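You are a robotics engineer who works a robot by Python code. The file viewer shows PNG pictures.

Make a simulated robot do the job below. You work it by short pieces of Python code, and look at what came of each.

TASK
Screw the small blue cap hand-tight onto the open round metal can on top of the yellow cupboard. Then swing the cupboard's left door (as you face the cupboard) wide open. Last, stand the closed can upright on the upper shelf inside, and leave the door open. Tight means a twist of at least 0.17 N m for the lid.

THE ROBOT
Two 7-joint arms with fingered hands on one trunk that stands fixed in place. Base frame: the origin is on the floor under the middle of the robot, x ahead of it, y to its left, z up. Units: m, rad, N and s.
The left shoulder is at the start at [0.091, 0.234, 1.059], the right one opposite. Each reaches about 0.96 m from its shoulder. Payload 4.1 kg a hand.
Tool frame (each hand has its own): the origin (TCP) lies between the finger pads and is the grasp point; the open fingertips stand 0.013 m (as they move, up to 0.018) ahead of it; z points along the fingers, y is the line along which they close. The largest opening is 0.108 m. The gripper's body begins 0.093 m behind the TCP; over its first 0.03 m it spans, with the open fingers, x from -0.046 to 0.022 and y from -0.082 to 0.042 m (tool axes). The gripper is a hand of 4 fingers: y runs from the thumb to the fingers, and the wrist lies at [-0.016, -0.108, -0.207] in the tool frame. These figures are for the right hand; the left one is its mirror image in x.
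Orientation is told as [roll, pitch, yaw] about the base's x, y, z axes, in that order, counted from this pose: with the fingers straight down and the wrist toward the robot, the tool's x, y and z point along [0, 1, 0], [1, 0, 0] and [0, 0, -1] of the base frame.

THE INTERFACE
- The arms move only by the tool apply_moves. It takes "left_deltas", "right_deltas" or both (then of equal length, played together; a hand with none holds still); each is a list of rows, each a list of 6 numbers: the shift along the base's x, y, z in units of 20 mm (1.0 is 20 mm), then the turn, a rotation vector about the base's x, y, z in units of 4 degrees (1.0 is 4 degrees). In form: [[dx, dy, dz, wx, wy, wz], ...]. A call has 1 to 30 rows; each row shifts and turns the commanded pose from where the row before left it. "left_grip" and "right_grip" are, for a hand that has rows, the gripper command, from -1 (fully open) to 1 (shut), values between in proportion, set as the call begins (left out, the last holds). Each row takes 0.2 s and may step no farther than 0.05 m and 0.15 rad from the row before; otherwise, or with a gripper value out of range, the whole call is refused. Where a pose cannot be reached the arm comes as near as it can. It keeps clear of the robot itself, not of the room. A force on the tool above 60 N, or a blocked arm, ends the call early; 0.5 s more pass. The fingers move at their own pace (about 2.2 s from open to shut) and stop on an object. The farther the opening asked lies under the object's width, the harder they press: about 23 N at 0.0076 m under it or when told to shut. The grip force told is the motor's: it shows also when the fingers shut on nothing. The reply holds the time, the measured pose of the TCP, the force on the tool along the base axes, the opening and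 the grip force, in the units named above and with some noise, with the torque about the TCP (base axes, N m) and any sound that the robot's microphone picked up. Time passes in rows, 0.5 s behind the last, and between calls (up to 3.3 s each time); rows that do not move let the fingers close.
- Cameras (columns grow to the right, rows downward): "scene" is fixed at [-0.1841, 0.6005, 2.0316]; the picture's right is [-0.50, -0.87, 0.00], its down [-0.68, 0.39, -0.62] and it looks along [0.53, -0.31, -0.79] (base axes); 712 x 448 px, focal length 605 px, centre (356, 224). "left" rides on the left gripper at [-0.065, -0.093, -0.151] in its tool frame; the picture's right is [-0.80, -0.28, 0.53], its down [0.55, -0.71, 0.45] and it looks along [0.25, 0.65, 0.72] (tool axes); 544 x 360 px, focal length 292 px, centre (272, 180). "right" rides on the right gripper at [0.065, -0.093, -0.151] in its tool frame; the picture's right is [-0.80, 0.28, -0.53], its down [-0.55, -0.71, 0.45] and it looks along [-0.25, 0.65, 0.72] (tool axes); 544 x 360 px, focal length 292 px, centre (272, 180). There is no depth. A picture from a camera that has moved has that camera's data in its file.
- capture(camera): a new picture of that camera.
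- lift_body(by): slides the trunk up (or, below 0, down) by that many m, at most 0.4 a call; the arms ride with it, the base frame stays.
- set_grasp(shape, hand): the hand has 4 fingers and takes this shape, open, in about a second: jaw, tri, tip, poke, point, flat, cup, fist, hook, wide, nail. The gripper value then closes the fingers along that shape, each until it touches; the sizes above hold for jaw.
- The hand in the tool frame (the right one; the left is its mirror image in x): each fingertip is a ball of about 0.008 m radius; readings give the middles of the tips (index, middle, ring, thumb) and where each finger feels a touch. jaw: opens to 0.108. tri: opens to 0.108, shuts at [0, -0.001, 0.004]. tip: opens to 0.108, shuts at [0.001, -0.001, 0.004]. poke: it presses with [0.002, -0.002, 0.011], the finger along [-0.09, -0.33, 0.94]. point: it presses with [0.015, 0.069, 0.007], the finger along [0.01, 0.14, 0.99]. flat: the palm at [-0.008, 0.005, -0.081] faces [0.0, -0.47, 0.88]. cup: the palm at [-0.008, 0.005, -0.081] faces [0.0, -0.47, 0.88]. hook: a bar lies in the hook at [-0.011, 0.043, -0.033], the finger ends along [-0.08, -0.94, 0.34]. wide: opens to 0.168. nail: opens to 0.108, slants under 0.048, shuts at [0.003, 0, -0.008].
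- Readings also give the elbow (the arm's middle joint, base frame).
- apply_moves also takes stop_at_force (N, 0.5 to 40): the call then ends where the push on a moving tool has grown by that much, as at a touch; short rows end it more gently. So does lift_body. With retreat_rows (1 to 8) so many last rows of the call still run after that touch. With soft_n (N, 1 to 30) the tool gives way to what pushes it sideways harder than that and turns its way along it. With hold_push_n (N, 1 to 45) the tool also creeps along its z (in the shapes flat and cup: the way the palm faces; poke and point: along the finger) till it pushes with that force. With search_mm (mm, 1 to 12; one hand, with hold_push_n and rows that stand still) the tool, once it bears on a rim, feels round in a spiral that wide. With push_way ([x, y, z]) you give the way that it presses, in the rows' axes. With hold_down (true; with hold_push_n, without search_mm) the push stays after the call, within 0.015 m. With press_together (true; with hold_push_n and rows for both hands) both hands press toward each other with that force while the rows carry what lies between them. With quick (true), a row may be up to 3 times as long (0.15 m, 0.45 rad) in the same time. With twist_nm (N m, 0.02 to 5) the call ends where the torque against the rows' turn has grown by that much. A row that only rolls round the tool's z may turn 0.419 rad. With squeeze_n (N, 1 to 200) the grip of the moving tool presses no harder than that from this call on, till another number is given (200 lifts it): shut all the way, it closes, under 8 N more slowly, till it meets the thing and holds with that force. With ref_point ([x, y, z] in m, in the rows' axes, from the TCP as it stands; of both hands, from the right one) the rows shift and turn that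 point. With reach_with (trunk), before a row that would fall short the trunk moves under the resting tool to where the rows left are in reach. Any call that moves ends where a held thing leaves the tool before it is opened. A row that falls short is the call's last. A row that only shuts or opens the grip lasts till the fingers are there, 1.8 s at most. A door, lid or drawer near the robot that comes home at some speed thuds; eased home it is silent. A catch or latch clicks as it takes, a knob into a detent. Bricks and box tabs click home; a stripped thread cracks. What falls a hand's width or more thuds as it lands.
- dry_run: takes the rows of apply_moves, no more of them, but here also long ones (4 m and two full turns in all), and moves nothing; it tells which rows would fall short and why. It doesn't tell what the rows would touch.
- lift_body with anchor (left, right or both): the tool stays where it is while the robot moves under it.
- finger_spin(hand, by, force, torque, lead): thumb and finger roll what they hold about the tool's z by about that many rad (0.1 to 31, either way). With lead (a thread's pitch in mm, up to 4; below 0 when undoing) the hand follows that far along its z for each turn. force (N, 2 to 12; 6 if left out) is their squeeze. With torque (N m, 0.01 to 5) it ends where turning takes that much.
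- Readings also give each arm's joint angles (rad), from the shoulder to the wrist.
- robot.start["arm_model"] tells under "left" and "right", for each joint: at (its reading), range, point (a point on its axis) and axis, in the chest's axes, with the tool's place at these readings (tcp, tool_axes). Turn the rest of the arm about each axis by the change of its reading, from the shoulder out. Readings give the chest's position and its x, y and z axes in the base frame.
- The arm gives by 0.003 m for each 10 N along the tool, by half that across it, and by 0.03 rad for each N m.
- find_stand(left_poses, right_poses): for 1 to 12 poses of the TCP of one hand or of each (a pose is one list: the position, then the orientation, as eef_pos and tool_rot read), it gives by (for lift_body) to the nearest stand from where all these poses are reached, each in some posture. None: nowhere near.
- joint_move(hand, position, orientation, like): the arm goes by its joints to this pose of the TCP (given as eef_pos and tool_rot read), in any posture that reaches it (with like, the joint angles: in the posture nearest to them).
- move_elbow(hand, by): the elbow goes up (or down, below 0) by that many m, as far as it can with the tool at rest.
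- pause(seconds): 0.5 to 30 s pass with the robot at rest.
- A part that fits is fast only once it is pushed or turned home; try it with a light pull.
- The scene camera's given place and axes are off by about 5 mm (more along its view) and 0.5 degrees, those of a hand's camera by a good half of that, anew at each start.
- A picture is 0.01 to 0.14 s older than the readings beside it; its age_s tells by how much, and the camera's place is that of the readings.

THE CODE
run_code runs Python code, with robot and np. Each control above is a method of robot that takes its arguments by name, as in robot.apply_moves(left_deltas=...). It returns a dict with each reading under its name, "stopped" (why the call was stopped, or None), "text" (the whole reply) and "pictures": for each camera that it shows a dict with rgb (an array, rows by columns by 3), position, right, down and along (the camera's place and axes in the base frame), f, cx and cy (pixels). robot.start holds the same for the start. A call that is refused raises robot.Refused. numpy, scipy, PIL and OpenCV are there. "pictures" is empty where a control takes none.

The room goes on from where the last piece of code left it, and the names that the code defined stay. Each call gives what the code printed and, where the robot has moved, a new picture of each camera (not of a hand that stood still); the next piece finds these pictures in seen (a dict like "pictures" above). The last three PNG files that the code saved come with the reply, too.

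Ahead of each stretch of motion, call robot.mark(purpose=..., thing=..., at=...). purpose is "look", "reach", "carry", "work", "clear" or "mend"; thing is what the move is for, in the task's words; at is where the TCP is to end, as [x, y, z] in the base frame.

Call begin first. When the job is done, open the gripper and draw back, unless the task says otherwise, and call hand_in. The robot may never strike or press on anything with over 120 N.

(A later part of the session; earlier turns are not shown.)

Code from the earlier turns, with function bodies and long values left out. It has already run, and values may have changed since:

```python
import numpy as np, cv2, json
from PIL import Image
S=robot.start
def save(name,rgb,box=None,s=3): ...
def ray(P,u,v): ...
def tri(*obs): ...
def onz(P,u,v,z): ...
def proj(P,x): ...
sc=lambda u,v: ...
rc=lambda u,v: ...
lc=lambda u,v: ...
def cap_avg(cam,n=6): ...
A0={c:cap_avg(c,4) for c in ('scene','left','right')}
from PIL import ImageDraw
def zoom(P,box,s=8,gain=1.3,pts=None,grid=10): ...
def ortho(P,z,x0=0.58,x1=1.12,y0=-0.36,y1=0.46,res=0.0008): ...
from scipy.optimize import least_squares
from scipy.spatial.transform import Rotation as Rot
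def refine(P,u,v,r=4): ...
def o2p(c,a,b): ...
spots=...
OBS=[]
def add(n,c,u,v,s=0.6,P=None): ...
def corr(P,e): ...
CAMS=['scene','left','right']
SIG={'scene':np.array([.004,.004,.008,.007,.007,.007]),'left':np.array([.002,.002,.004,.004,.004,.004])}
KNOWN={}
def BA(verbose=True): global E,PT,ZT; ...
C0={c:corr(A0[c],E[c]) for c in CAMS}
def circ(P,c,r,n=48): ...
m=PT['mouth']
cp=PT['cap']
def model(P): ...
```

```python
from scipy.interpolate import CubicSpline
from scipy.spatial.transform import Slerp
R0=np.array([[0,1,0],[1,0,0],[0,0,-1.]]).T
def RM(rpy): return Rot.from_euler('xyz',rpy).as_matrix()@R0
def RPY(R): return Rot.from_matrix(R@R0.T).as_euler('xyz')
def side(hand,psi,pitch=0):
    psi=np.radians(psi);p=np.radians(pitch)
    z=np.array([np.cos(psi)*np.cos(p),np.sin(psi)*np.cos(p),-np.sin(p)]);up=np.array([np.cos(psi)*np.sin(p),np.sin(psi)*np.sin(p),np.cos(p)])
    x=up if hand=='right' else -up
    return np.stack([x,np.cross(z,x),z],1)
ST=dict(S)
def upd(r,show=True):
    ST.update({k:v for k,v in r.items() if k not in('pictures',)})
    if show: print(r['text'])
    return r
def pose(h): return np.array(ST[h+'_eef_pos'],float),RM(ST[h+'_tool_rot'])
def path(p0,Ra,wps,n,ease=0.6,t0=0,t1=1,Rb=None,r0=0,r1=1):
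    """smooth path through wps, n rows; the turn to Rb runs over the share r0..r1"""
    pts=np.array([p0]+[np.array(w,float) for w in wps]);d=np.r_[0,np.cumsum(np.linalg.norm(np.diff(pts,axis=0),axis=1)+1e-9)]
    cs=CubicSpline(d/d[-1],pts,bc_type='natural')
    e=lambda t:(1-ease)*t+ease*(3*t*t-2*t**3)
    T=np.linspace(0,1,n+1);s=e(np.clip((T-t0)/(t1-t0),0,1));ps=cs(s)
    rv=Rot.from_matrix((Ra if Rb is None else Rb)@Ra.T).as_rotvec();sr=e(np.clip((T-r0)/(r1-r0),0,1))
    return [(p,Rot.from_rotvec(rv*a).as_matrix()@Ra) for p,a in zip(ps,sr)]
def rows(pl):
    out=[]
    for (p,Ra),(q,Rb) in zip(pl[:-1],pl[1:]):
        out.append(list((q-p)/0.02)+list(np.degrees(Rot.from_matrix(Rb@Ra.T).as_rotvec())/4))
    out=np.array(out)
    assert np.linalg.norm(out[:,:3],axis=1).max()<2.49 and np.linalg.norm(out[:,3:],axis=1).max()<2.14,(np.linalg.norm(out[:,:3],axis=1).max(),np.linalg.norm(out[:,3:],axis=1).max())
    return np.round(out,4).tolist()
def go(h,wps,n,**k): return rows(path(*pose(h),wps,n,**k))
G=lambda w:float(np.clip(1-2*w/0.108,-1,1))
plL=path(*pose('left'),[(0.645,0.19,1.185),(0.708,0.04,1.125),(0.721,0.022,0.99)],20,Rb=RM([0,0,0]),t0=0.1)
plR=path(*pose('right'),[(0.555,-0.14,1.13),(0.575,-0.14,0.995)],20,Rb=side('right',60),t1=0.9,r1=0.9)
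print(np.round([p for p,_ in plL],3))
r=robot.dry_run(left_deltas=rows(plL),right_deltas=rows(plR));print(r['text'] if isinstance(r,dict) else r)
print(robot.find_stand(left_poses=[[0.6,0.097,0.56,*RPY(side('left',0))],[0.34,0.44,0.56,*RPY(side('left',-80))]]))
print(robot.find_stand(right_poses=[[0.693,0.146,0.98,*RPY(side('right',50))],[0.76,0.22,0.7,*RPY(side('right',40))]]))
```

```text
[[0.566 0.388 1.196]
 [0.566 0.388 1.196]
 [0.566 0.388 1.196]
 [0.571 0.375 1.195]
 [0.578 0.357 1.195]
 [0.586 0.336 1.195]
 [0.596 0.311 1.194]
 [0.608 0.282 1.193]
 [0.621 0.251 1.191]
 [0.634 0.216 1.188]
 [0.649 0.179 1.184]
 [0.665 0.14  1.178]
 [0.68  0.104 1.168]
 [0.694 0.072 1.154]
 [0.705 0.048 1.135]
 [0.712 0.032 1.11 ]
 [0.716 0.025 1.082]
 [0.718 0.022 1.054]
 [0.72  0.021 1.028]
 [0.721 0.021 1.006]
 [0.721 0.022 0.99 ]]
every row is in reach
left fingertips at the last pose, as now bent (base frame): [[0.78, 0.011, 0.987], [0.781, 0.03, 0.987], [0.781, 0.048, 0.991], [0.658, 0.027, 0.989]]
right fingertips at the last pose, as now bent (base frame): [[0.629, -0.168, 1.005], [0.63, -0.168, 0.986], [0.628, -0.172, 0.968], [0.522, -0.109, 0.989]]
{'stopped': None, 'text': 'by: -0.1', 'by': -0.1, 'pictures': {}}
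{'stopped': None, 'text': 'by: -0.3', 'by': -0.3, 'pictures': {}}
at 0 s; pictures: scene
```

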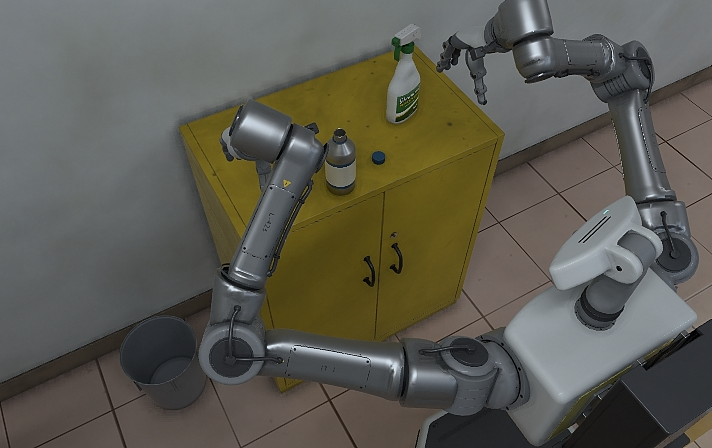

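```python
AM=S['arm_model']
def FK(h,q,dz=0,chest=None):
    a=AM[h];Rr=np.eye(3);t=np.zeros(3);pts=[];axs=[]
    for i in range(7):
        p=Rr@a['point'][i]+t;ax=Rr@a['axis'][i];ax=ax/np.linalg.norm(ax);pts.append(p);axs.append(ax)
        Q=Rot.from_rotvec(ax*(q[i]-a['at'][i])).as_matrix();Rr=Q@Rr;t=Q@(t-p)+p
    Cp=np.array(S['chest position'] if chest is None else chest)+[0,0,dz];CA=np.array(S['chest axes']).T
    return CA@(Rr@a['tcp']+t)+Cp,CA@Rr@np.array(a['tool_axes']).T,np.array(pts)@CA.T+Cp,np.array(axs)@CA.T
def IK(h,q0,p,R,dz=0,chest=None,w=0.01):
    rg=np.array(AM[h]['range']);q0=np.clip(q0,rg[:,0]+1e-3,rg[:,1]-1e-3)
    def f(q):
        P,Q,_,_=FK(h,q,dz,chest);return np.r_[(P-p)*10,Rot.from_matrix(Q@R.T).as_rotvec()*2,(q-q0)*w]
    s=least_squares(f,q0,bounds=(rg[:,0],rg[:,1]),max_nfev=40);return s.x,np.linalg.norm(s.fun[:6])
def sim(h,pl,q=None,dz=0,every=3,chest=None):
    q=np.array(ST[h+'_joint angles']) if q is None else q
    for i,(p,R) in enumerate(pl):
        q,e=IK(h,q,p,R,dz,chest);J=FK(h,q,dz,chest)[2]
        if i%every==0 or i==len(pl)-1:print(i,np.round(p,3),'q',np.round(q,2),'el',np.round(J[3],2),'wr',np.round(J[5],2),'err %.3f'%e)
    return q
qL=sim('left',plL+[(np.array([0.721,0.022,0.915]),RM([0,0,0]))]);qR=sim('right',plR)
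```

```text
0 [0.566 0.388 1.196] q [ 1.34  1.35 -0.35  1.88  1.49 -1.92  0.77] el [0.29 0.55 1.14] wr [0.46 0.4  1.4 ] err 0.000
3 [0.571 0.375 1.195] q [ 1.36  1.33 -0.37  1.88  1.48 -1.92  0.8 ] el [0.3  0.55 1.14] wr [0.46 0.39 1.4 ] err 0.000
6 [0.596 0.311 1.194] q [ 1.46  1.19 -0.47  1.88  1.42 -1.95  0.9 ] el [0.35 0.51 1.15] wr [0.49 0.33 1.4 ] err 0.000
9 [0.634 0.216 1.188] q [ 1.57  0.98 -0.6   1.81  1.31 -1.95  1.01] el [0.4  0.44 1.15] wr [0.53 0.23 1.39] err 0.000
12 [0.68  0.104 1.168] q [ 1.66  0.74 -0.75  1.64  1.18 -1.9   1.08] el [0.44 0.35 1.16] wr [0.57 0.12 1.38] err 0.000
15 [0.712 0.032 1.11 ] q [ 1.64  0.59 -0.85  1.55  1.07 -1.8   1.13] el [0.46 0.3  1.13] wr [0.6  0.05 1.32] err 0.000
18 [0.72  0.021 1.028] q [ 1.51  0.57 -0.91  1.62  0.98 -1.73  1.19] el [0.47 0.31 1.08] wr [0.61 0.04 1.23] err 0.000
21 [0.721 0.022 0.915] q [ 1.34  0.56 -1.01  1.7   0.83 -1.62  1.26] el [0.46 0.33 1.01] wr [0.61 0.04 1.12] err 0.000
0 [ 0.552 -0.06   1.236] q [ 1.89  0.82 -0.78  1.85  1.51 -2.    1.4 ] el [ 0.41 -0.36  1.25] wr [ 0.44 -0.08  1.44] err 0.000
3 [ 0.552 -0.082  1.214] q [ 1.76  0.93 -0.7   2.02  1.48 -1.9   1.53] el [ 0.4  -0.41  1.21] wr [ 0.43 -0.13  1.41] err 0.000
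6 [ 0.552 -0.114  1.176] q [ 1.5   1.08 -0.56  2.24  1.38 -1.7   1.71] el [ 0.38 -0.48  1.14] wr [ 0.42 -0.2   1.35] err 0.000
9 [ 0.555 -0.141  1.128] q [ 1.1   1.16 -0.39  2.45  1.13 -1.45  1.92] el [ 0.33 -0.53  1.05] wr [ 0.4  -0.26  1.25] err 0.000
12 [ 0.562 -0.148  1.075] q [ 0.82  0.09  0.18  2.51  0.49 -2.01  1.32] el [ 0.38 -0.24  0.8 ] wr [ 0.39 -0.29  1.14] err 0.041
15 [ 0.57  -0.144  1.026] q [ 0.76 -0.4   0.46  2.51  0.27 -1.83  0.93] el [ 0.31 -0.07  0.79] wr [ 0.39 -0.28  1.04] err 0.095
18 [ 0.575 -0.14   0.995] q [ 0.27  0.22 -0.17  2.5   0.22 -1.1   1.74] el [ 0.21 -0.31  0.69] wr [ 0.38 -0.27  0.98] err 0.000
20 [ 0.575 -0.14   0.995] q [ 0.27  0.22 -0.17  2.5   0.22 -1.1   1.74] el [ 0.21 -0.31  0.69] wr [ 0.38 -0.27  0.98] err 0.000
at 0 s; pictures: none, as the robot has not moved
```

```python
robot.mark(purpose='reach',thing='small blue cap',at=[0.721,0.022,0.915])
upd(robot.set_grasp(shape='tip',hand='left'),False)
plL=path(*pose('left'),[(0.645,0.19,1.185),(0.708,0.04,1.125),(0.721,0.022,0.975)],20,Rb=RM([0,0,0]),t0=0.05)
plR=path(*pose('right'),[(0.595,-0.145,1.135),(0.612,-0.16,0.995)],20,Rb=side('right',55),t1=0.95,r1=0.95)
d=robot.dry_run(left_deltas=rows(plL),right_deltas=rows(plR));print(d['text'])
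if 'every row is in reach' in d['text']:
    r=upd(robot.apply_moves(left_deltas=rows(plL),right_deltas=rows(plR),left_grip=G(0.056)))
```

```text
every row is in reach
left fingertips at the last pose, as now bent (base frame): [[0.779, 0.02, 0.972], [0.715, 0.03, 1.022], [0.711, 0.047, 1.033], [0.658, 0.028, 0.974]]
right fingertips at the last pose, as now bent (base frame): [[0.663, -0.193, 1.004], [0.664, -0.194, 0.985], [0.662, -0.197, 0.967], [0.562, -0.125, 0.988]]
time_s: 6.2
left_eef_pos: [0.7184, 0.0204, 0.9768]
left_tool_rot: [0.0, 0.001, 0.002]
left_force: [-0.6, 0.2, -1.0]
left_wrist_torque: [0.02, -0.02, -0.02]
left_opening: 0.0571
left_grip_force: 0.1
left_shape: tip
left_fingertips: [[-0.0003, 0.0352, 0.0044], [0.0097, -0.0038, -0.0499], [0.0269, -0.0071, -0.0594], [0.0031, -0.0368, 0.0021]]
left_joint angles: [1.559, 0.667, -1.145, 1.709, 1.054, -1.55, 1.335]
left_elbow: [0.4605, 0.3348, 1.1049]
right_eef_pos: [0.6124, -0.1608, 0.9946]
right_tool_rot: [1.571, -0.003, -0.615]
right_force: [0.2, 0.7, -0.2]
right_wrist_torque: [0.0, 0.02, 0.01]
right_opening: 0.1076
right_grip_force: 0.0
right_shape: jaw
right_fingertips: [[0.0091, 0.0607, 0.0042], [-0.0105, 0.0619, 0.0037], [-0.0276, 0.0611, 0.0007], [-0.0065, -0.06, 0.0018]]
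right_joint angles: [0.358, 0.74, -0.466, 2.368, -0.113, -0.897, 2.459]
right_elbow: [0.2271, -0.475, 0.7812]
left joints allow a turn about the tool's z of: [2.094, -1.745]
right joints allow a turn about the tool's z of: [1.396, -6.283]
trunk travel left (down, up): [-0.55, 0.39]
chest position: [0.0048, 0.0001, 1.0407]
chest axes: [[1.0, 0.0, -0.0041], [0.0, 1.0, 0.0007], [0.0041, -0.0007, 1.0]]
at 6 s; pictures: scene, right, left
```

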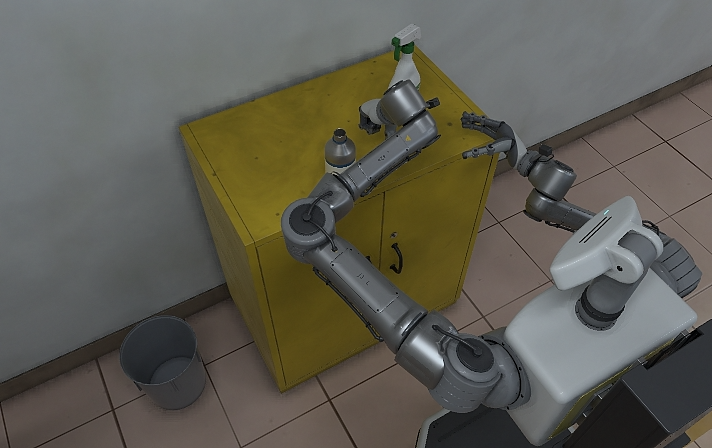

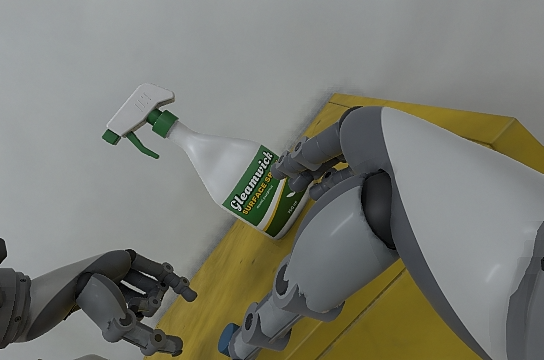

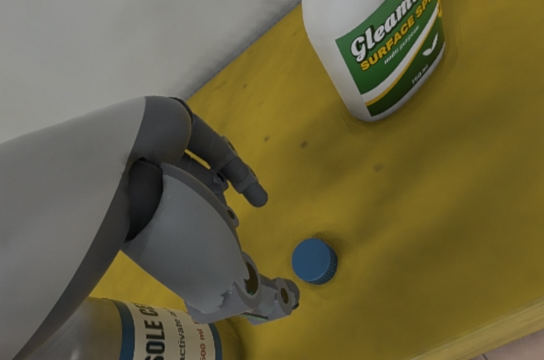

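```python
A1={c:cap_avg(c,3) for c in CAMS}
print(ST['left_eef_pos'],A1['left']['position'])
C1={c:corr(A1[c],E[c]) for c in CAMS}
def tips(h):
    p,R=pose(h);return [p+R@t for t in ST[h+'_fingertips']]
sp=[n for n in PT if n[0]=='s']
pts=[proj(C1['left'],PT[n]) for n in sp]
print({n:np.round(p,1) for n,p in zip(sp,pts)})
zoom(C1['left'],(220,90,420,320),5,1.6,pts=pts+circ(C1['left'],PT['cap'],0.0163)+circ(C1['left'],[*PT['cap'][:2],ZT],0.0163,16)+[proj(C1['left'],t) for t in tips('left')]).save('a.png')
zoom(C1['right'],(130,260,260,360),7,1.6,pts=circ(C1['right'],PT['cap'],0.0163,16)+[proj(C1['right'],t) for t in tips('left')]).save('b.png')
zoom(C1['scene'],(440,90,540,180),8,1.6,pts=[proj(C1['scene'],t) for t in tips('right')]).save('c.png')
```

```text
[0.7184, 0.0204, 0.9768] [ 0.6248 -0.0455  1.1263]
{'s1': array([ 61.7, 291.8]), 's10': array([328.5,   4.2]), 's13': array([ 79.3, 438.3]), 's2': array([112.3, 254.3]), 's3': array([151.4, 211.3]), 's4': array([244. ,  84.7]), 's5': array([265.1, 137.3]), 's6': array([302.7, 142.4]), 's7': array([376.3, 165.2]), 's8': array([600.2,  63.1]), 's9': array([724.3, 116.9])}
at 6 s; pictures: a.png, b.png, c.png
```

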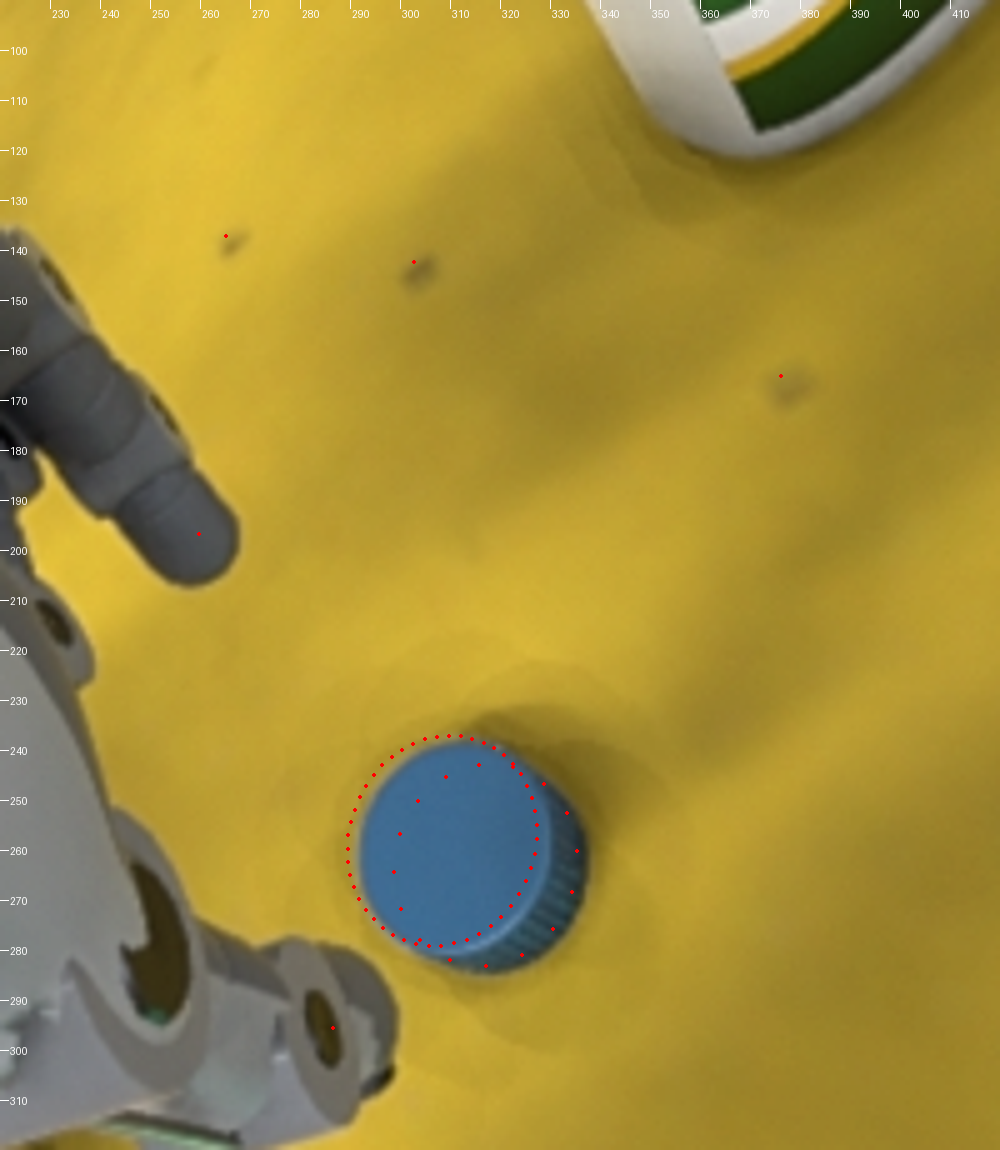

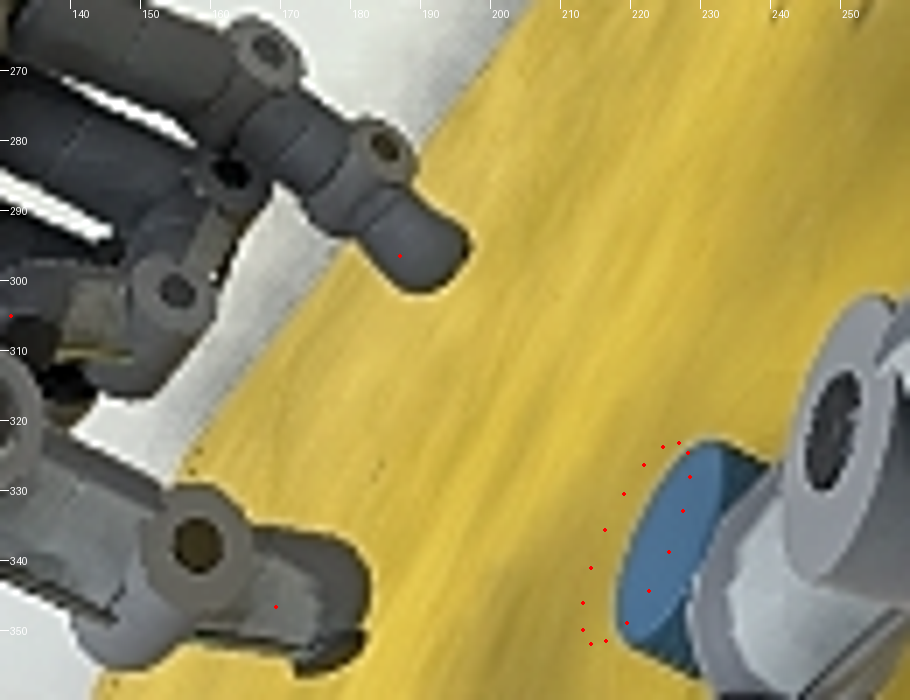

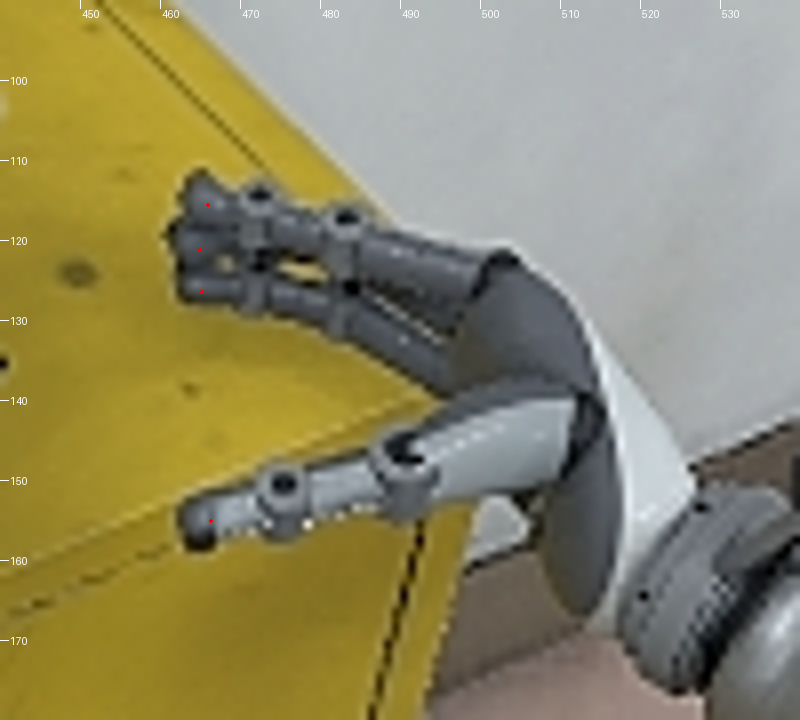

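```python
for n,(u,v) in dict(s5=(266.6,138.6),s6=(303.9,144.4),s7=(378,167.4)).items():
    q=refine(A1['left'],u,v,6);print(n,q);add(n,'left',q[0],q[1],0.5,A1['left'])
add('cap','left',311.0,259.3,0.6,A1['left'])
add('cap','right',225.6,337.5,0.7,A1['right'])
KNOWN['tipL1']=(tips('left')[0],0.0015)
add('tipL1','right',190.3,295.5,1,A1['right']);add('tipL1','left',258.3,197.5,1,A1['left'])
KNOWN['tipR1']=(tips('right')[0],0.0015);add('tipR1','scene',465.5,114,1,A1['scene'])
KNOWN['tipR4']=(tips('right')[3],0.0015);add('tipR4','scene',465.3,155,1,A1['scene'])
BA();print(KNOWN)
```

```text
s5 [266.41283564 138.99476604]
s6 [303.99913732 144.56348872]
s7 [377.7989682  167.89784558]
cost 11.392193531470198 ztop 0.8989646384868372 0.0015153595687279228
scene [-0.0011  0.0017  0.0019 -0.0093 -0.0021 -0.0073]
left [ 0.0019  0.0011  0.0023 -0.0035  0.0028  0.0082]
right [ 0.0003 -0.001  -0.0028 -0.0011  0.0005  0.0051]
cBL [1.0878 0.4252 0.8971] [0.0117 0.0024 0.0094]
cap [0.72   0.0219 0.9134] [0.0014 0.0009 0.0012]
gapB [0.6435 0.0514 0.056 ] [0.0047 0.0033 0.0135]
gapT [0.6392 0.0521 0.8725] [0.0021 0.0012 0.0036]
hB [0.6363 0.0972 0.4985] [0.0028 0.002  0.0069]
hT [0.6358 0.0983 0.6151] [0.0025 0.0018 0.0056]
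lock [0.6367 0.0127 0.6698] [0.0033 0.0021 0.0073]
mouth [0.6918 0.1461 1.0778] [0.0016 0.001  0.0017]
tipL1 [0.7539 0.0208 0.9713] [0.0012 0.001  0.001 ]
tipR1 [ 0.6645 -0.1925  1.004 ] [0.0014 0.0014 0.0014]
tipR4 [ 0.5642 -0.1241  0.9873] [0.0014 0.0013 0.0014]
{'tipL1': (array([0.75359611, 0.02017039, 0.9723648 ]), 0.0015), 'tipR1': (array([ 0.66437778, -0.19237654,  1.00388291]), 0.0015), 'tipR4': (array([ 0.56444903, -0.12472262,  0.9879204 ]), 0.0015)}
at 6 s; pictures: none, as the robot has not moved
```

```python
r=upd(robot.apply_moves(left_deltas=go('left',[(0.7205,0.0215,0.9122)],9,Rb=RM([0,0,0])),stop_at_force=3),False)
print(r['stopped'],r['left_eef_pos'],r['left_force'],r['left_fingertips'])
if abs(r['left_eef_pos'][2]-0.9125)<0.003:
    r=upd(robot.apply_moves(left_deltas=[[0]*6]*3,left_grip=1,squeeze_n=10))
P=cap_avg('left',2);zoom(P,(200,150,380,330),5,1.6).save('a.png')
```

```text
None [0.7217, 0.0221, 0.9139] [-0.2, 1.7, 1.5] [[-0.0003, 0.0352, 0.0044], [0.0097, -0.0038, -0.0499], [0.0269, -0.0071, -0.0594], [0.0031, -0.0368, 0.0021]]
time_s: 10.2
left_eef_pos: [0.7221, 0.0208, 0.914]
left_tool_rot: [0.001, -0.003, 0.005]
left_force: [1.4, -0.8, 3.1]
left_mean force: [0.53, 0.0, 2.73]
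left_wrist_torque: [-0.04, -0.11, 0.0]
left_opening: 0.0378
left_grip_force: 0.0
left_shape: tip
left_fingertips: [[0.0002, 0.027, 0.0046], [0.0101, -0.0045, -0.0513], [0.0269, -0.0071, -0.0594], [0.0023, -0.0272, 0.003]]
left_touch: [[-0.0028, 0.0305, 0.013], -, -, -]
left_joint angles: [1.473, 0.656, -1.204, 1.733, 0.958, -1.485, 1.379]
left_elbow: [0.4599, 0.341, 1.0668]
right_eef_pos: [0.6124, -0.161, 0.9946]
right_tool_rot: [1.571, -0.003, -0.615]
right_force: [0.0, -0.1, 0.4]
right_mean force: [0.15, -0.06, 0.04]
right_wrist_torque: [0.01, 0.0, -0.02]
right_opening: 0.1076
right_grip_force: 0.1
right_shape: jaw
right_fingertips: [[0.0091, 0.0607, 0.0042], [-0.0105, 0.0619, 0.0037], [-0.0276, 0.0611, 0.0007], [-0.0065, -0.06, 0.0018]]
right_joint angles: [0.36, 0.742, -0.466, 2.368, -0.112, -0.899, 2.459]
right_elbow: [0.2274, -0.4798, 0.7801]
left joints allow a turn about the tool's z of: [2.269, -1.92]
trunk travel left (down, up): [-0.55, 0.39]
chest position: [0.0035, 0.0003, 1.0404]
chest axes: [[1.0, 0.0, -0.0039], [0.0, 1.0, 0.0008], [0.0039, -0.0008, 1.0]]
at 11 s; pictures: scene, left, a.png
```

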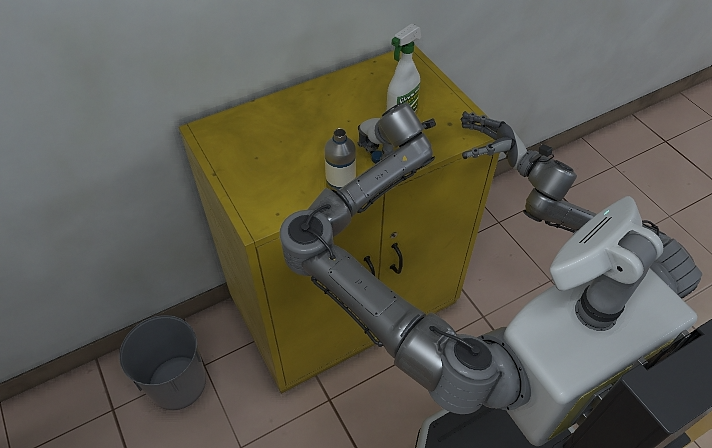

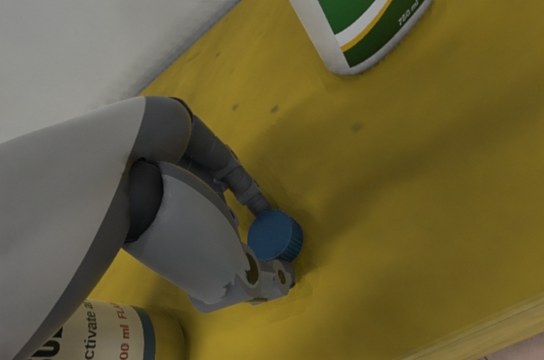

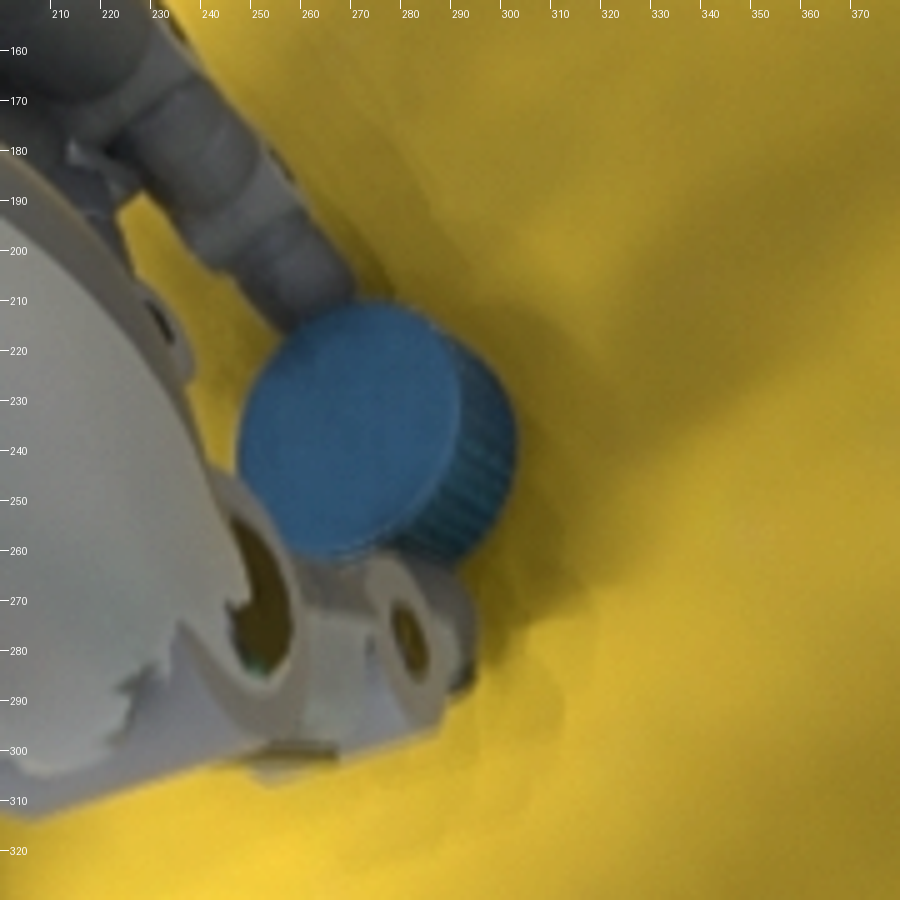

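```python
r=upd(robot.capture(camera='left'))
P=r['pictures']['left'];zoom(P,(200,150,380,330),5,1.6).save('a.png')
zoom(cap_avg('right',2),(130,240,290,360),6,1.6).save('b.png')
```

```text
taken
at 11 s; pictures: a.png, b.png
```

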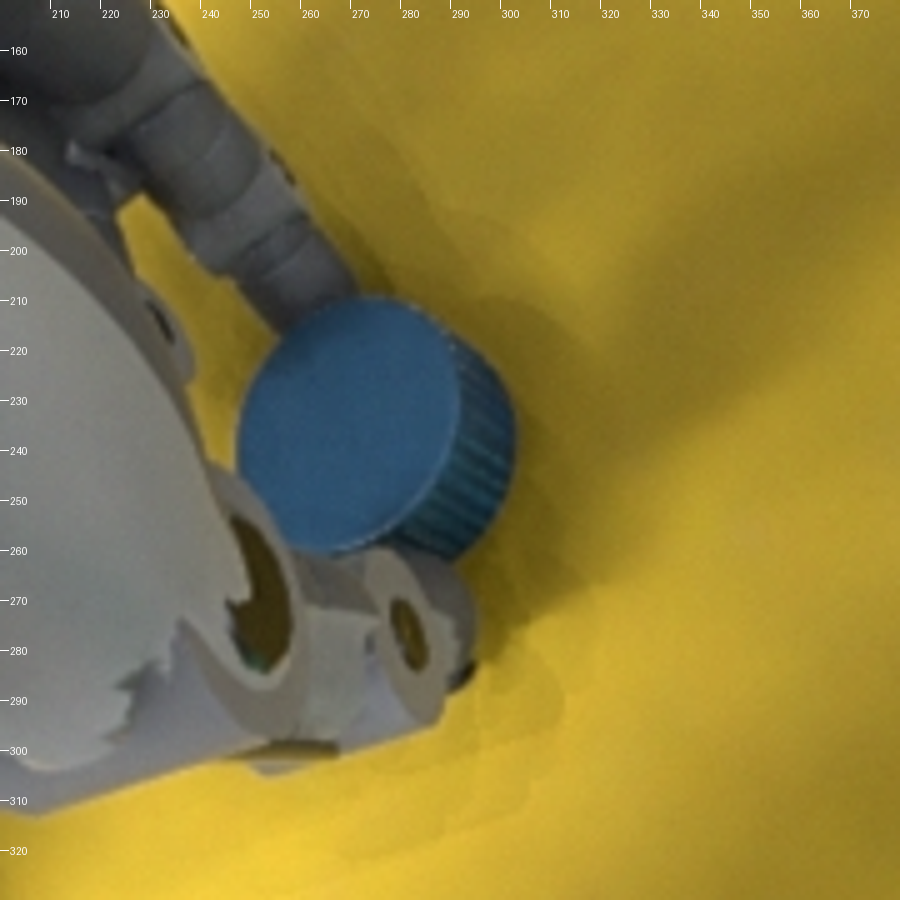

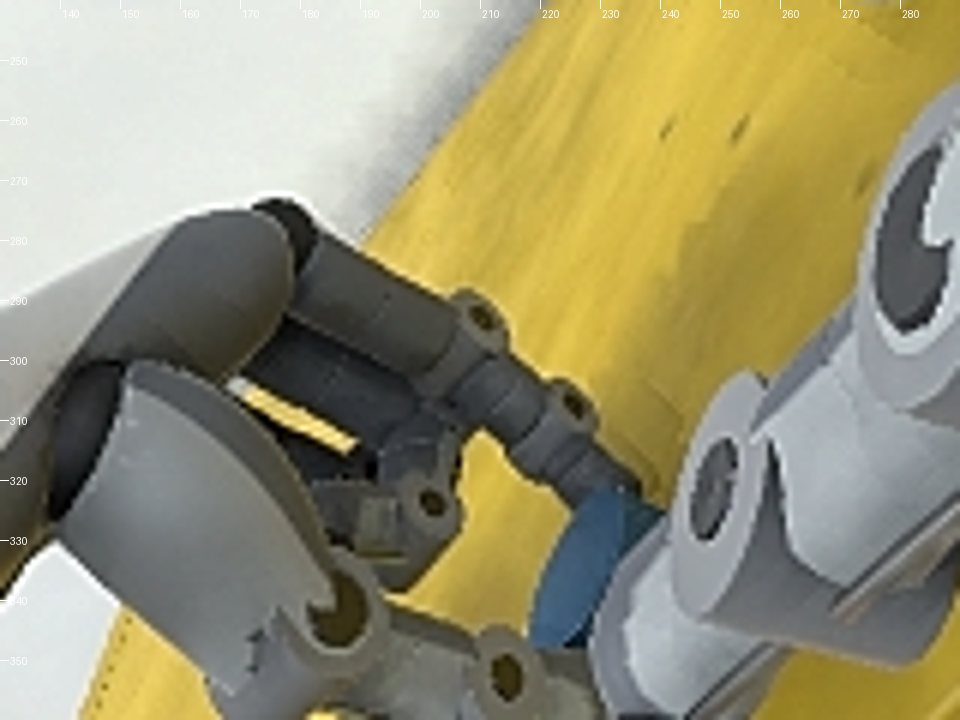

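```python
r=upd(robot.pause(seconds=0.5))
can=np.array([0.6922,0.1458]);ZTOP=0.9005
psi=50;zR=side('right',psi)[:,2];gR=np.array([*can,ZTOP+0.078])+0.003*zR
plL=path(*pose('left'),[(0.721,0.021,0.97),(0.716,0.035,1.07),(0.703,0.09,1.125),(can[0],can[1],1.122)],26,Rb=RM([0,0,0]),t1=0.75)
plR=path(*pose('right'),[(0.592,-0.075,0.988),gR-0.135*zR,gR-0.075*zR],26,Rb=side('right',psi),t0=0.35,r0=0.35)
for a,b in zip(plL,plR):print(np.round(a[0],3),np.round(b[0],3))
sim('left',plL,every=6);sim('right',plR+[(gR,side('right',psi))],every=6)
print(robot.dry_run(left_deltas=rows(plL),right_deltas=rows(plR))['text'])
```

```text
time_s: 11.1
left_eef_pos: [0.7218, 0.0213, 0.9138]
left_tool_rot: [0.001, -0.003, 0.005]
left_force: [0.5, -0.5, 3.0]
left_mean force: [1.0, -0.21, 3.7]
left_wrist_torque: [0.0, -0.08, -0.01]
left_opening: 0.0293
left_grip_force: 10.6
left_shape: tip
left_fingertips: [[0.0002, 0.0211, 0.0039], [0.0089, -0.0046, -0.0536], [0.0271, -0.0071, -0.0625], [0.0012, -0.0227, 0.0028]]
left_touch: [[-0.0013, 0.018, 0.0066], -, -, [0.0002, -0.0172, 0.0025]]
left_joint angles: [1.473, 0.658, -1.204, 1.735, 0.956, -1.485, 1.381]
left_elbow: [0.4597, 0.3436, 1.0656]
right_eef_pos: [0.6124, -0.1609, 0.9946]
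right_tool_rot: [1.571, -0.003, -0.615]
right_force: [0.1, 0.6, 0.7]
right_mean force: [0.09, -0.19, -0.28]
right_wrist_torque: [0.04, -0.03, -0.01]
right_opening: 0.1076
right_grip_force: 0.0
right_shape: jaw
right_fingertips: [[0.0091, 0.0607, 0.0042], [-0.0105, 0.0619, 0.0037], [-0.0276, 0.0611, 0.0007], [-0.0065, -0.06, 0.0018]]
right_joint angles: [0.36, 0.742, -0.466, 2.368, -0.112, -0.899, 2.459]
right_elbow: [0.2274, -0.4798, 0.7801]
trunk travel left (down, up): [-0.55, 0.39]
chest position: [0.0035, 0.0004, 1.0404]
chest axes: [[1.0, 0.0, -0.0039], [0.0, 1.0, 0.0008], [0.0039, -0.0008, 1.0]]
[0.722 0.021 0.914] [ 0.612 -0.161  0.995]
[0.722 0.021 0.921] [ 0.612 -0.161  0.995]
[0.722 0.021 0.931] [ 0.612 -0.161  0.995]
[0.721 0.021 0.943] [ 0.612 -0.161  0.995]
[0.721 0.021 0.957] [ 0.612 -0.161  0.995]
[0.721 0.021 0.973] [ 0.612 -0.161  0.995]
[0.721 0.021 0.99 ] [ 0.612 -0.161  0.995]
[0.72  0.022 1.008] [ 0.612 -0.161  0.995]
[0.719 0.023 1.027] [ 0.612 -0.161  0.995]
[0.718 0.027 1.046] [ 0.612 -0.161  0.995]
[0.717 0.033 1.064] [ 0.61  -0.154  0.994]
[0.714 0.042 1.083] [ 0.608 -0.144  0.993]
[0.711 0.053 1.099] [ 0.604 -0.131  0.992]
[0.708 0.066 1.112] [ 0.6   -0.116  0.991]
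[0.705 0.081 1.122] [ 0.596 -0.099  0.99 ]
[0.702 0.096 1.126] [ 0.593 -0.081  0.988]
[0.699 0.11  1.127] [ 0.59  -0.06   0.987]
[0.697 0.123 1.126] [ 0.589 -0.039  0.985]
[0.694 0.134 1.124] [ 0.59  -0.018  0.983]
[0.693 0.142 1.123] [0.592 0.003 0.981]
[0.692 0.146 1.122] [0.597 0.022 0.98 ]
[0.692 0.146 1.122] [0.605 0.04  0.979]
[0.692 0.146 1.122] [0.614 0.054 0.978]
[0.692 0.146 1.122] [0.623 0.067 0.978]
[0.692 0.146 1.122] [0.632 0.077 0.978]
[0.692 0.146 1.122] [0.64  0.085 0.978]
[0.692 0.146 1.122] [0.646 0.091 0.978]
0 [0.722 0.021 0.914] q [ 1.47  0.65 -1.21  1.72  0.95 -1.48  1.38] el [0.46 0.34 1.07] wr [0.61 0.04 1.12] err 0.000
6 [0.721 0.021 0.99 ] q [ 1.58  0.66 -1.15  1.68  1.07 -1.55  1.32] el [0.46 0.33 1.11] wr [0.61 0.04 1.2 ] err 0.000
12 [0.711 0.053 1.099] q [ 1.71  0.73 -1.05  1.62  1.22 -1.64  1.2 ] el [0.44 0.34 1.17] wr [0.6  0.07 1.31] err 0.000
18 [0.694 0.134 1.124] q [ 1.68  0.91 -0.99  1.72  1.29 -1.66  1.12] el [0.42 0.41 1.18] wr [0.59 0.15 1.33] err 0.000
24 [0.692 0.146 1.122] q [ 1.67  0.94 -0.98  1.74  1.3  -1.66  1.11] el [0.41 0.42 1.17] wr [0.58 0.16 1.33] err 0.000
26 [0.692 0.146 1.122] q [ 1.67  0.94 -0.98  1.74  1.3  -1.66  1.11] el [0.41 0.42 1.17] wr [0.58 0.16 1.33] err 0.000
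0 [ 0.612 -0.161  0.995] q [ 0.36  0.74 -0.47  2.35 -0.12 -0.88  2.46] el [ 0.23 -0.48  0.78] wr [ 0.4  -0.27  0.98] err 0.000
6 [ 0.612 -0.161  0.995] q [ 0.36  0.74 -0.47  2.35 -0.12 -0.88  2.46] el [ 0.23 -0.48  0.78] wr [ 0.4  -0.27  0.98] err 0.000
12 [ 0.604 -0.131  0.992] q [ 0.39  0.66 -0.53  2.37 -0.19 -0.97  2.45] el [ 0.24 -0.45  0.77] wr [ 0.4  -0.24  0.98] err 0.000
18 [ 0.59  -0.018  0.983] q [ 0.5   0.37 -0.77  2.29 -0.47 -1.19  2.43] el [ 0.28 -0.34  0.74] wr [ 0.38 -0.11  0.97] err 0.000
24 [0.632 0.077 0.978] q [ 0.63  0.16 -0.83  2.   -0.59 -1.19  2.5 ] el [ 0.32 -0.25  0.75] wr [ 0.42 -0.01  0.96] err 0.000
27 [0.694 0.148 0.978] q [ 0.78  0.03 -0.82  1.67 -0.62 -1.08  2.61] el [ 0.35 -0.19  0.78] wr [0.48 0.06 0.96] err 0.000
every row is in reach
left fingertips at the last pose, as now bent (base frame): [[0.713, 0.146, 1.116], [0.688, 0.155, 1.174], [0.685, 0.173, 1.183], [0.669, 0.147, 1.117]]
right fingertips at the last pose, as now bent (base frame): [[0.694, 0.054, 0.988], [0.695, 0.053, 0.969], [0.692, 0.05, 0.951], [0.599, 0.131, 0.972]]
at 11 s; pictures: scene
```

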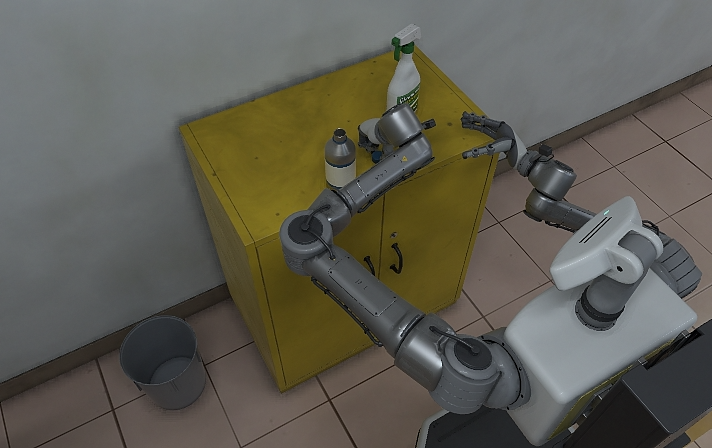

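```python
CAPREF=cap_avg('left',3);CAPREF_pose=pose('left')
robot.mark(purpose='carry',thing='small blue cap to the can, while the right hand takes hold of the can',at=[can[0],can[1],1.11])
plL=path(*pose('left'),[(0.721,0.021,0.97),(0.716,0.035,1.07),(0.703,0.09,1.122),(can[0],can[1],1.112)],30,Rb=RM([0,0,0]),t1=0.65)
plR=path(*pose('right'),[(0.592,-0.075,0.988),gR-0.135*zR,gR-0.07*zR,gR],30,Rb=side('right',psi),t0=0.27,r0=0.27,r1=0.7,ease=0.8)
d=robot.dry_run(left_deltas=rows(plL),right_deltas=rows(plR));print(d['text'])
if 'every row is in reach' in d['text']:
    r=upd(robot.apply_moves(left_deltas=rows(plL),right_deltas=rows(plR)))
```

```text
every row is in reach
left fingertips at the last pose, as now bent (base frame): [[0.713, 0.146, 1.106], [0.688, 0.155, 1.164], [0.685, 0.173, 1.173], [0.669, 0.147, 1.107]]
right fingertips at the last pose, as now bent (base frame): [[0.742, 0.112, 0.988], [0.743, 0.111, 0.969], [0.74, 0.108, 0.951], [0.647, 0.188, 0.972]]
time_s: 18.3
left_eef_pos: [0.6922, 0.1458, 1.1108]
left_tool_rot: [-0.002, 0.004, -0.007]
left_force: [0.0, -0.2, 0.4]
left_wrist_torque: [0.01, -0.01, -0.01]
left_opening: 0.0284
left_grip_force: 10.5
left_shape: tip
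left_fingertips: [[0.0002, 0.0211, 0.0039], [0.0091, -0.0015, -0.0639], [0.027, -0.0041, -0.0712], [0.0012, -0.0227, 0.0028]]
left_touch: [[0.0002, 0.016, 0.0046], -, -, [0.0008, -0.0178, 0.0027]]
left_joint angles: [1.653, 0.951, -0.981, 1.775, 1.293, -1.648, 1.133]
left_elbow: [0.409, 0.4205, 1.1678]
right_eef_pos: [0.693, 0.1477, 0.9796]
right_tool_rot: [1.568, 0.001, -0.69]
right_force: [0.4, -0.7, 0.6]
right_wrist_torque: [0.0, -0.03, 0.02]
right_opening: 0.1076
right_grip_force: 0.0
right_shape: jaw
right_fingertips: [[0.0091, 0.0607, 0.0042], [-0.0105, 0.0619, 0.0037], [-0.0276, 0.0611, 0.0007], [-0.0065, -0.06, 0.0018]]
right_joint angles: [0.773, 0.044, -0.826, 1.698, -0.611, -1.096, 2.599]
right_elbow: [0.3566, -0.1961, 0.7823]
left joints allow a turn about the tool's z of: [2.094, -1.92]
right joints allow a turn about the tool's z of: [0.873, -5.061]
trunk travel left (down, up): [-0.55, 0.39]
chest position: [0.0046, 0.0012, 1.0434]
chest axes: [[1.0, 0.0, -0.0044], [0.0, 1.0, -0.0011], [0.0044, 0.0011, 1.0]]
at 18 s; pictures: scene, right, left
```

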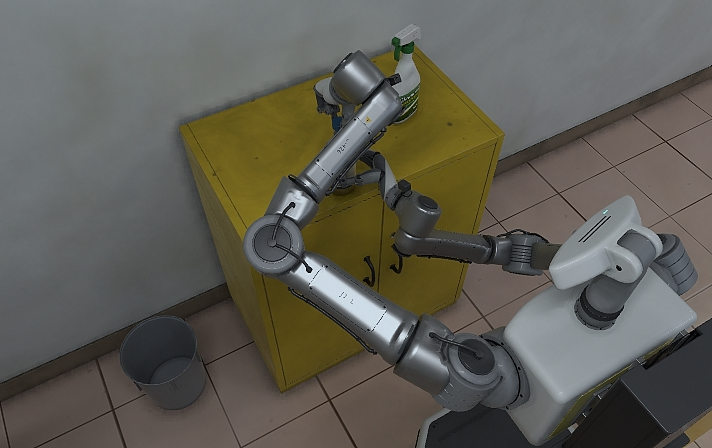

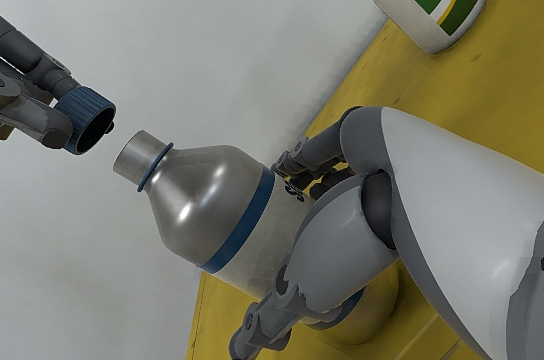

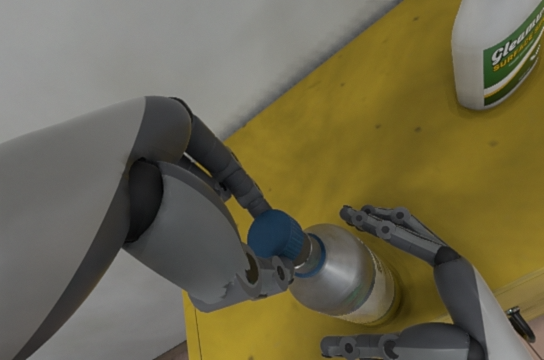

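```python
robot.mark(purpose='reach',thing='metal can (hold it against turning)',at=list(map(float,gR)))
r=upd(robot.apply_moves(right_deltas=[[0]*6],right_grip=1,squeeze_n=22))
A2={c:cap_avg(c,3) for c in ('left','right')}
zoom(A2['left'],(230,180,410,340),6,1.6).save('a.png')
zoom(A2['right'],(30,70,200,210),6,1.8).save('b.png')
```

```text
time_s: 20.6
left_eef_pos: [0.6922, 0.1458, 1.1107]
left_tool_rot: [-0.002, 0.004, -0.007]
left_force: [1.1, 0.4, 0.1]
left_mean force: [0.15, 0.18, -0.16]
left_wrist_torque: [-0.01, -0.05, 0.03]
left_opening: 0.0284
left_grip_force: 9.5
left_shape: tip
left_fingertips: [[0.0002, 0.0211, 0.0039], [0.0091, -0.0015, -0.0639], [0.027, -0.0041, -0.0712], [0.0012, -0.0227, 0.0028]]
left_touch: [[-0.0001, 0.016, 0.0042], -, -, [0.0006, -0.0165, 0.0033]]
left_joint angles: [1.653, 0.951, -0.981, 1.775, 1.293, -1.648, 1.133]
left_elbow: [0.409, 0.4205, 1.1678]
right_eef_pos: [0.6928, 0.1482, 0.9795]
right_tool_rot: [1.568, 0.001, -0.69]
right_force: [-0.7, 0.0, 0.6]
right_mean force: [0.16, 0.0, 0.05]
right_wrist_torque: [0.01, 0.0, 0.02]
right_opening: 0.0665
right_grip_force: 22.0
right_shape: jaw
right_fingertips: [[0.0085, 0.0397, 0.0044], [-0.0101, 0.0401, 0.0036], [-0.0263, 0.0406, 0.0005], [-0.004, -0.0405, 0.003]]
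right_touch: [[0.0086, 0.0337, 0.004], [-0.0098, 0.0343, 0.005], [-0.0264, 0.0347, 0.0003], [-0.004, -0.0344, 0.0032]]
right_joint angles: [0.773, 0.044, -0.827, 1.698, -0.611, -1.096, 2.599]
right_elbow: [0.3566, -0.1961, 0.7823]
right joints allow a turn about the tool's z of: [0.873, -5.061]
trunk travel left (down, up): [-0.55, 0.39]
chest position: [0.0046, 0.0014, 1.0433]
chest axes: [[1.0, 0.0, -0.0044], [-0.0001, 1.0, -0.0012], [0.0044, 0.0012, 1.0]]
at 21 s; pictures: scene, right, a.png, b.png
```

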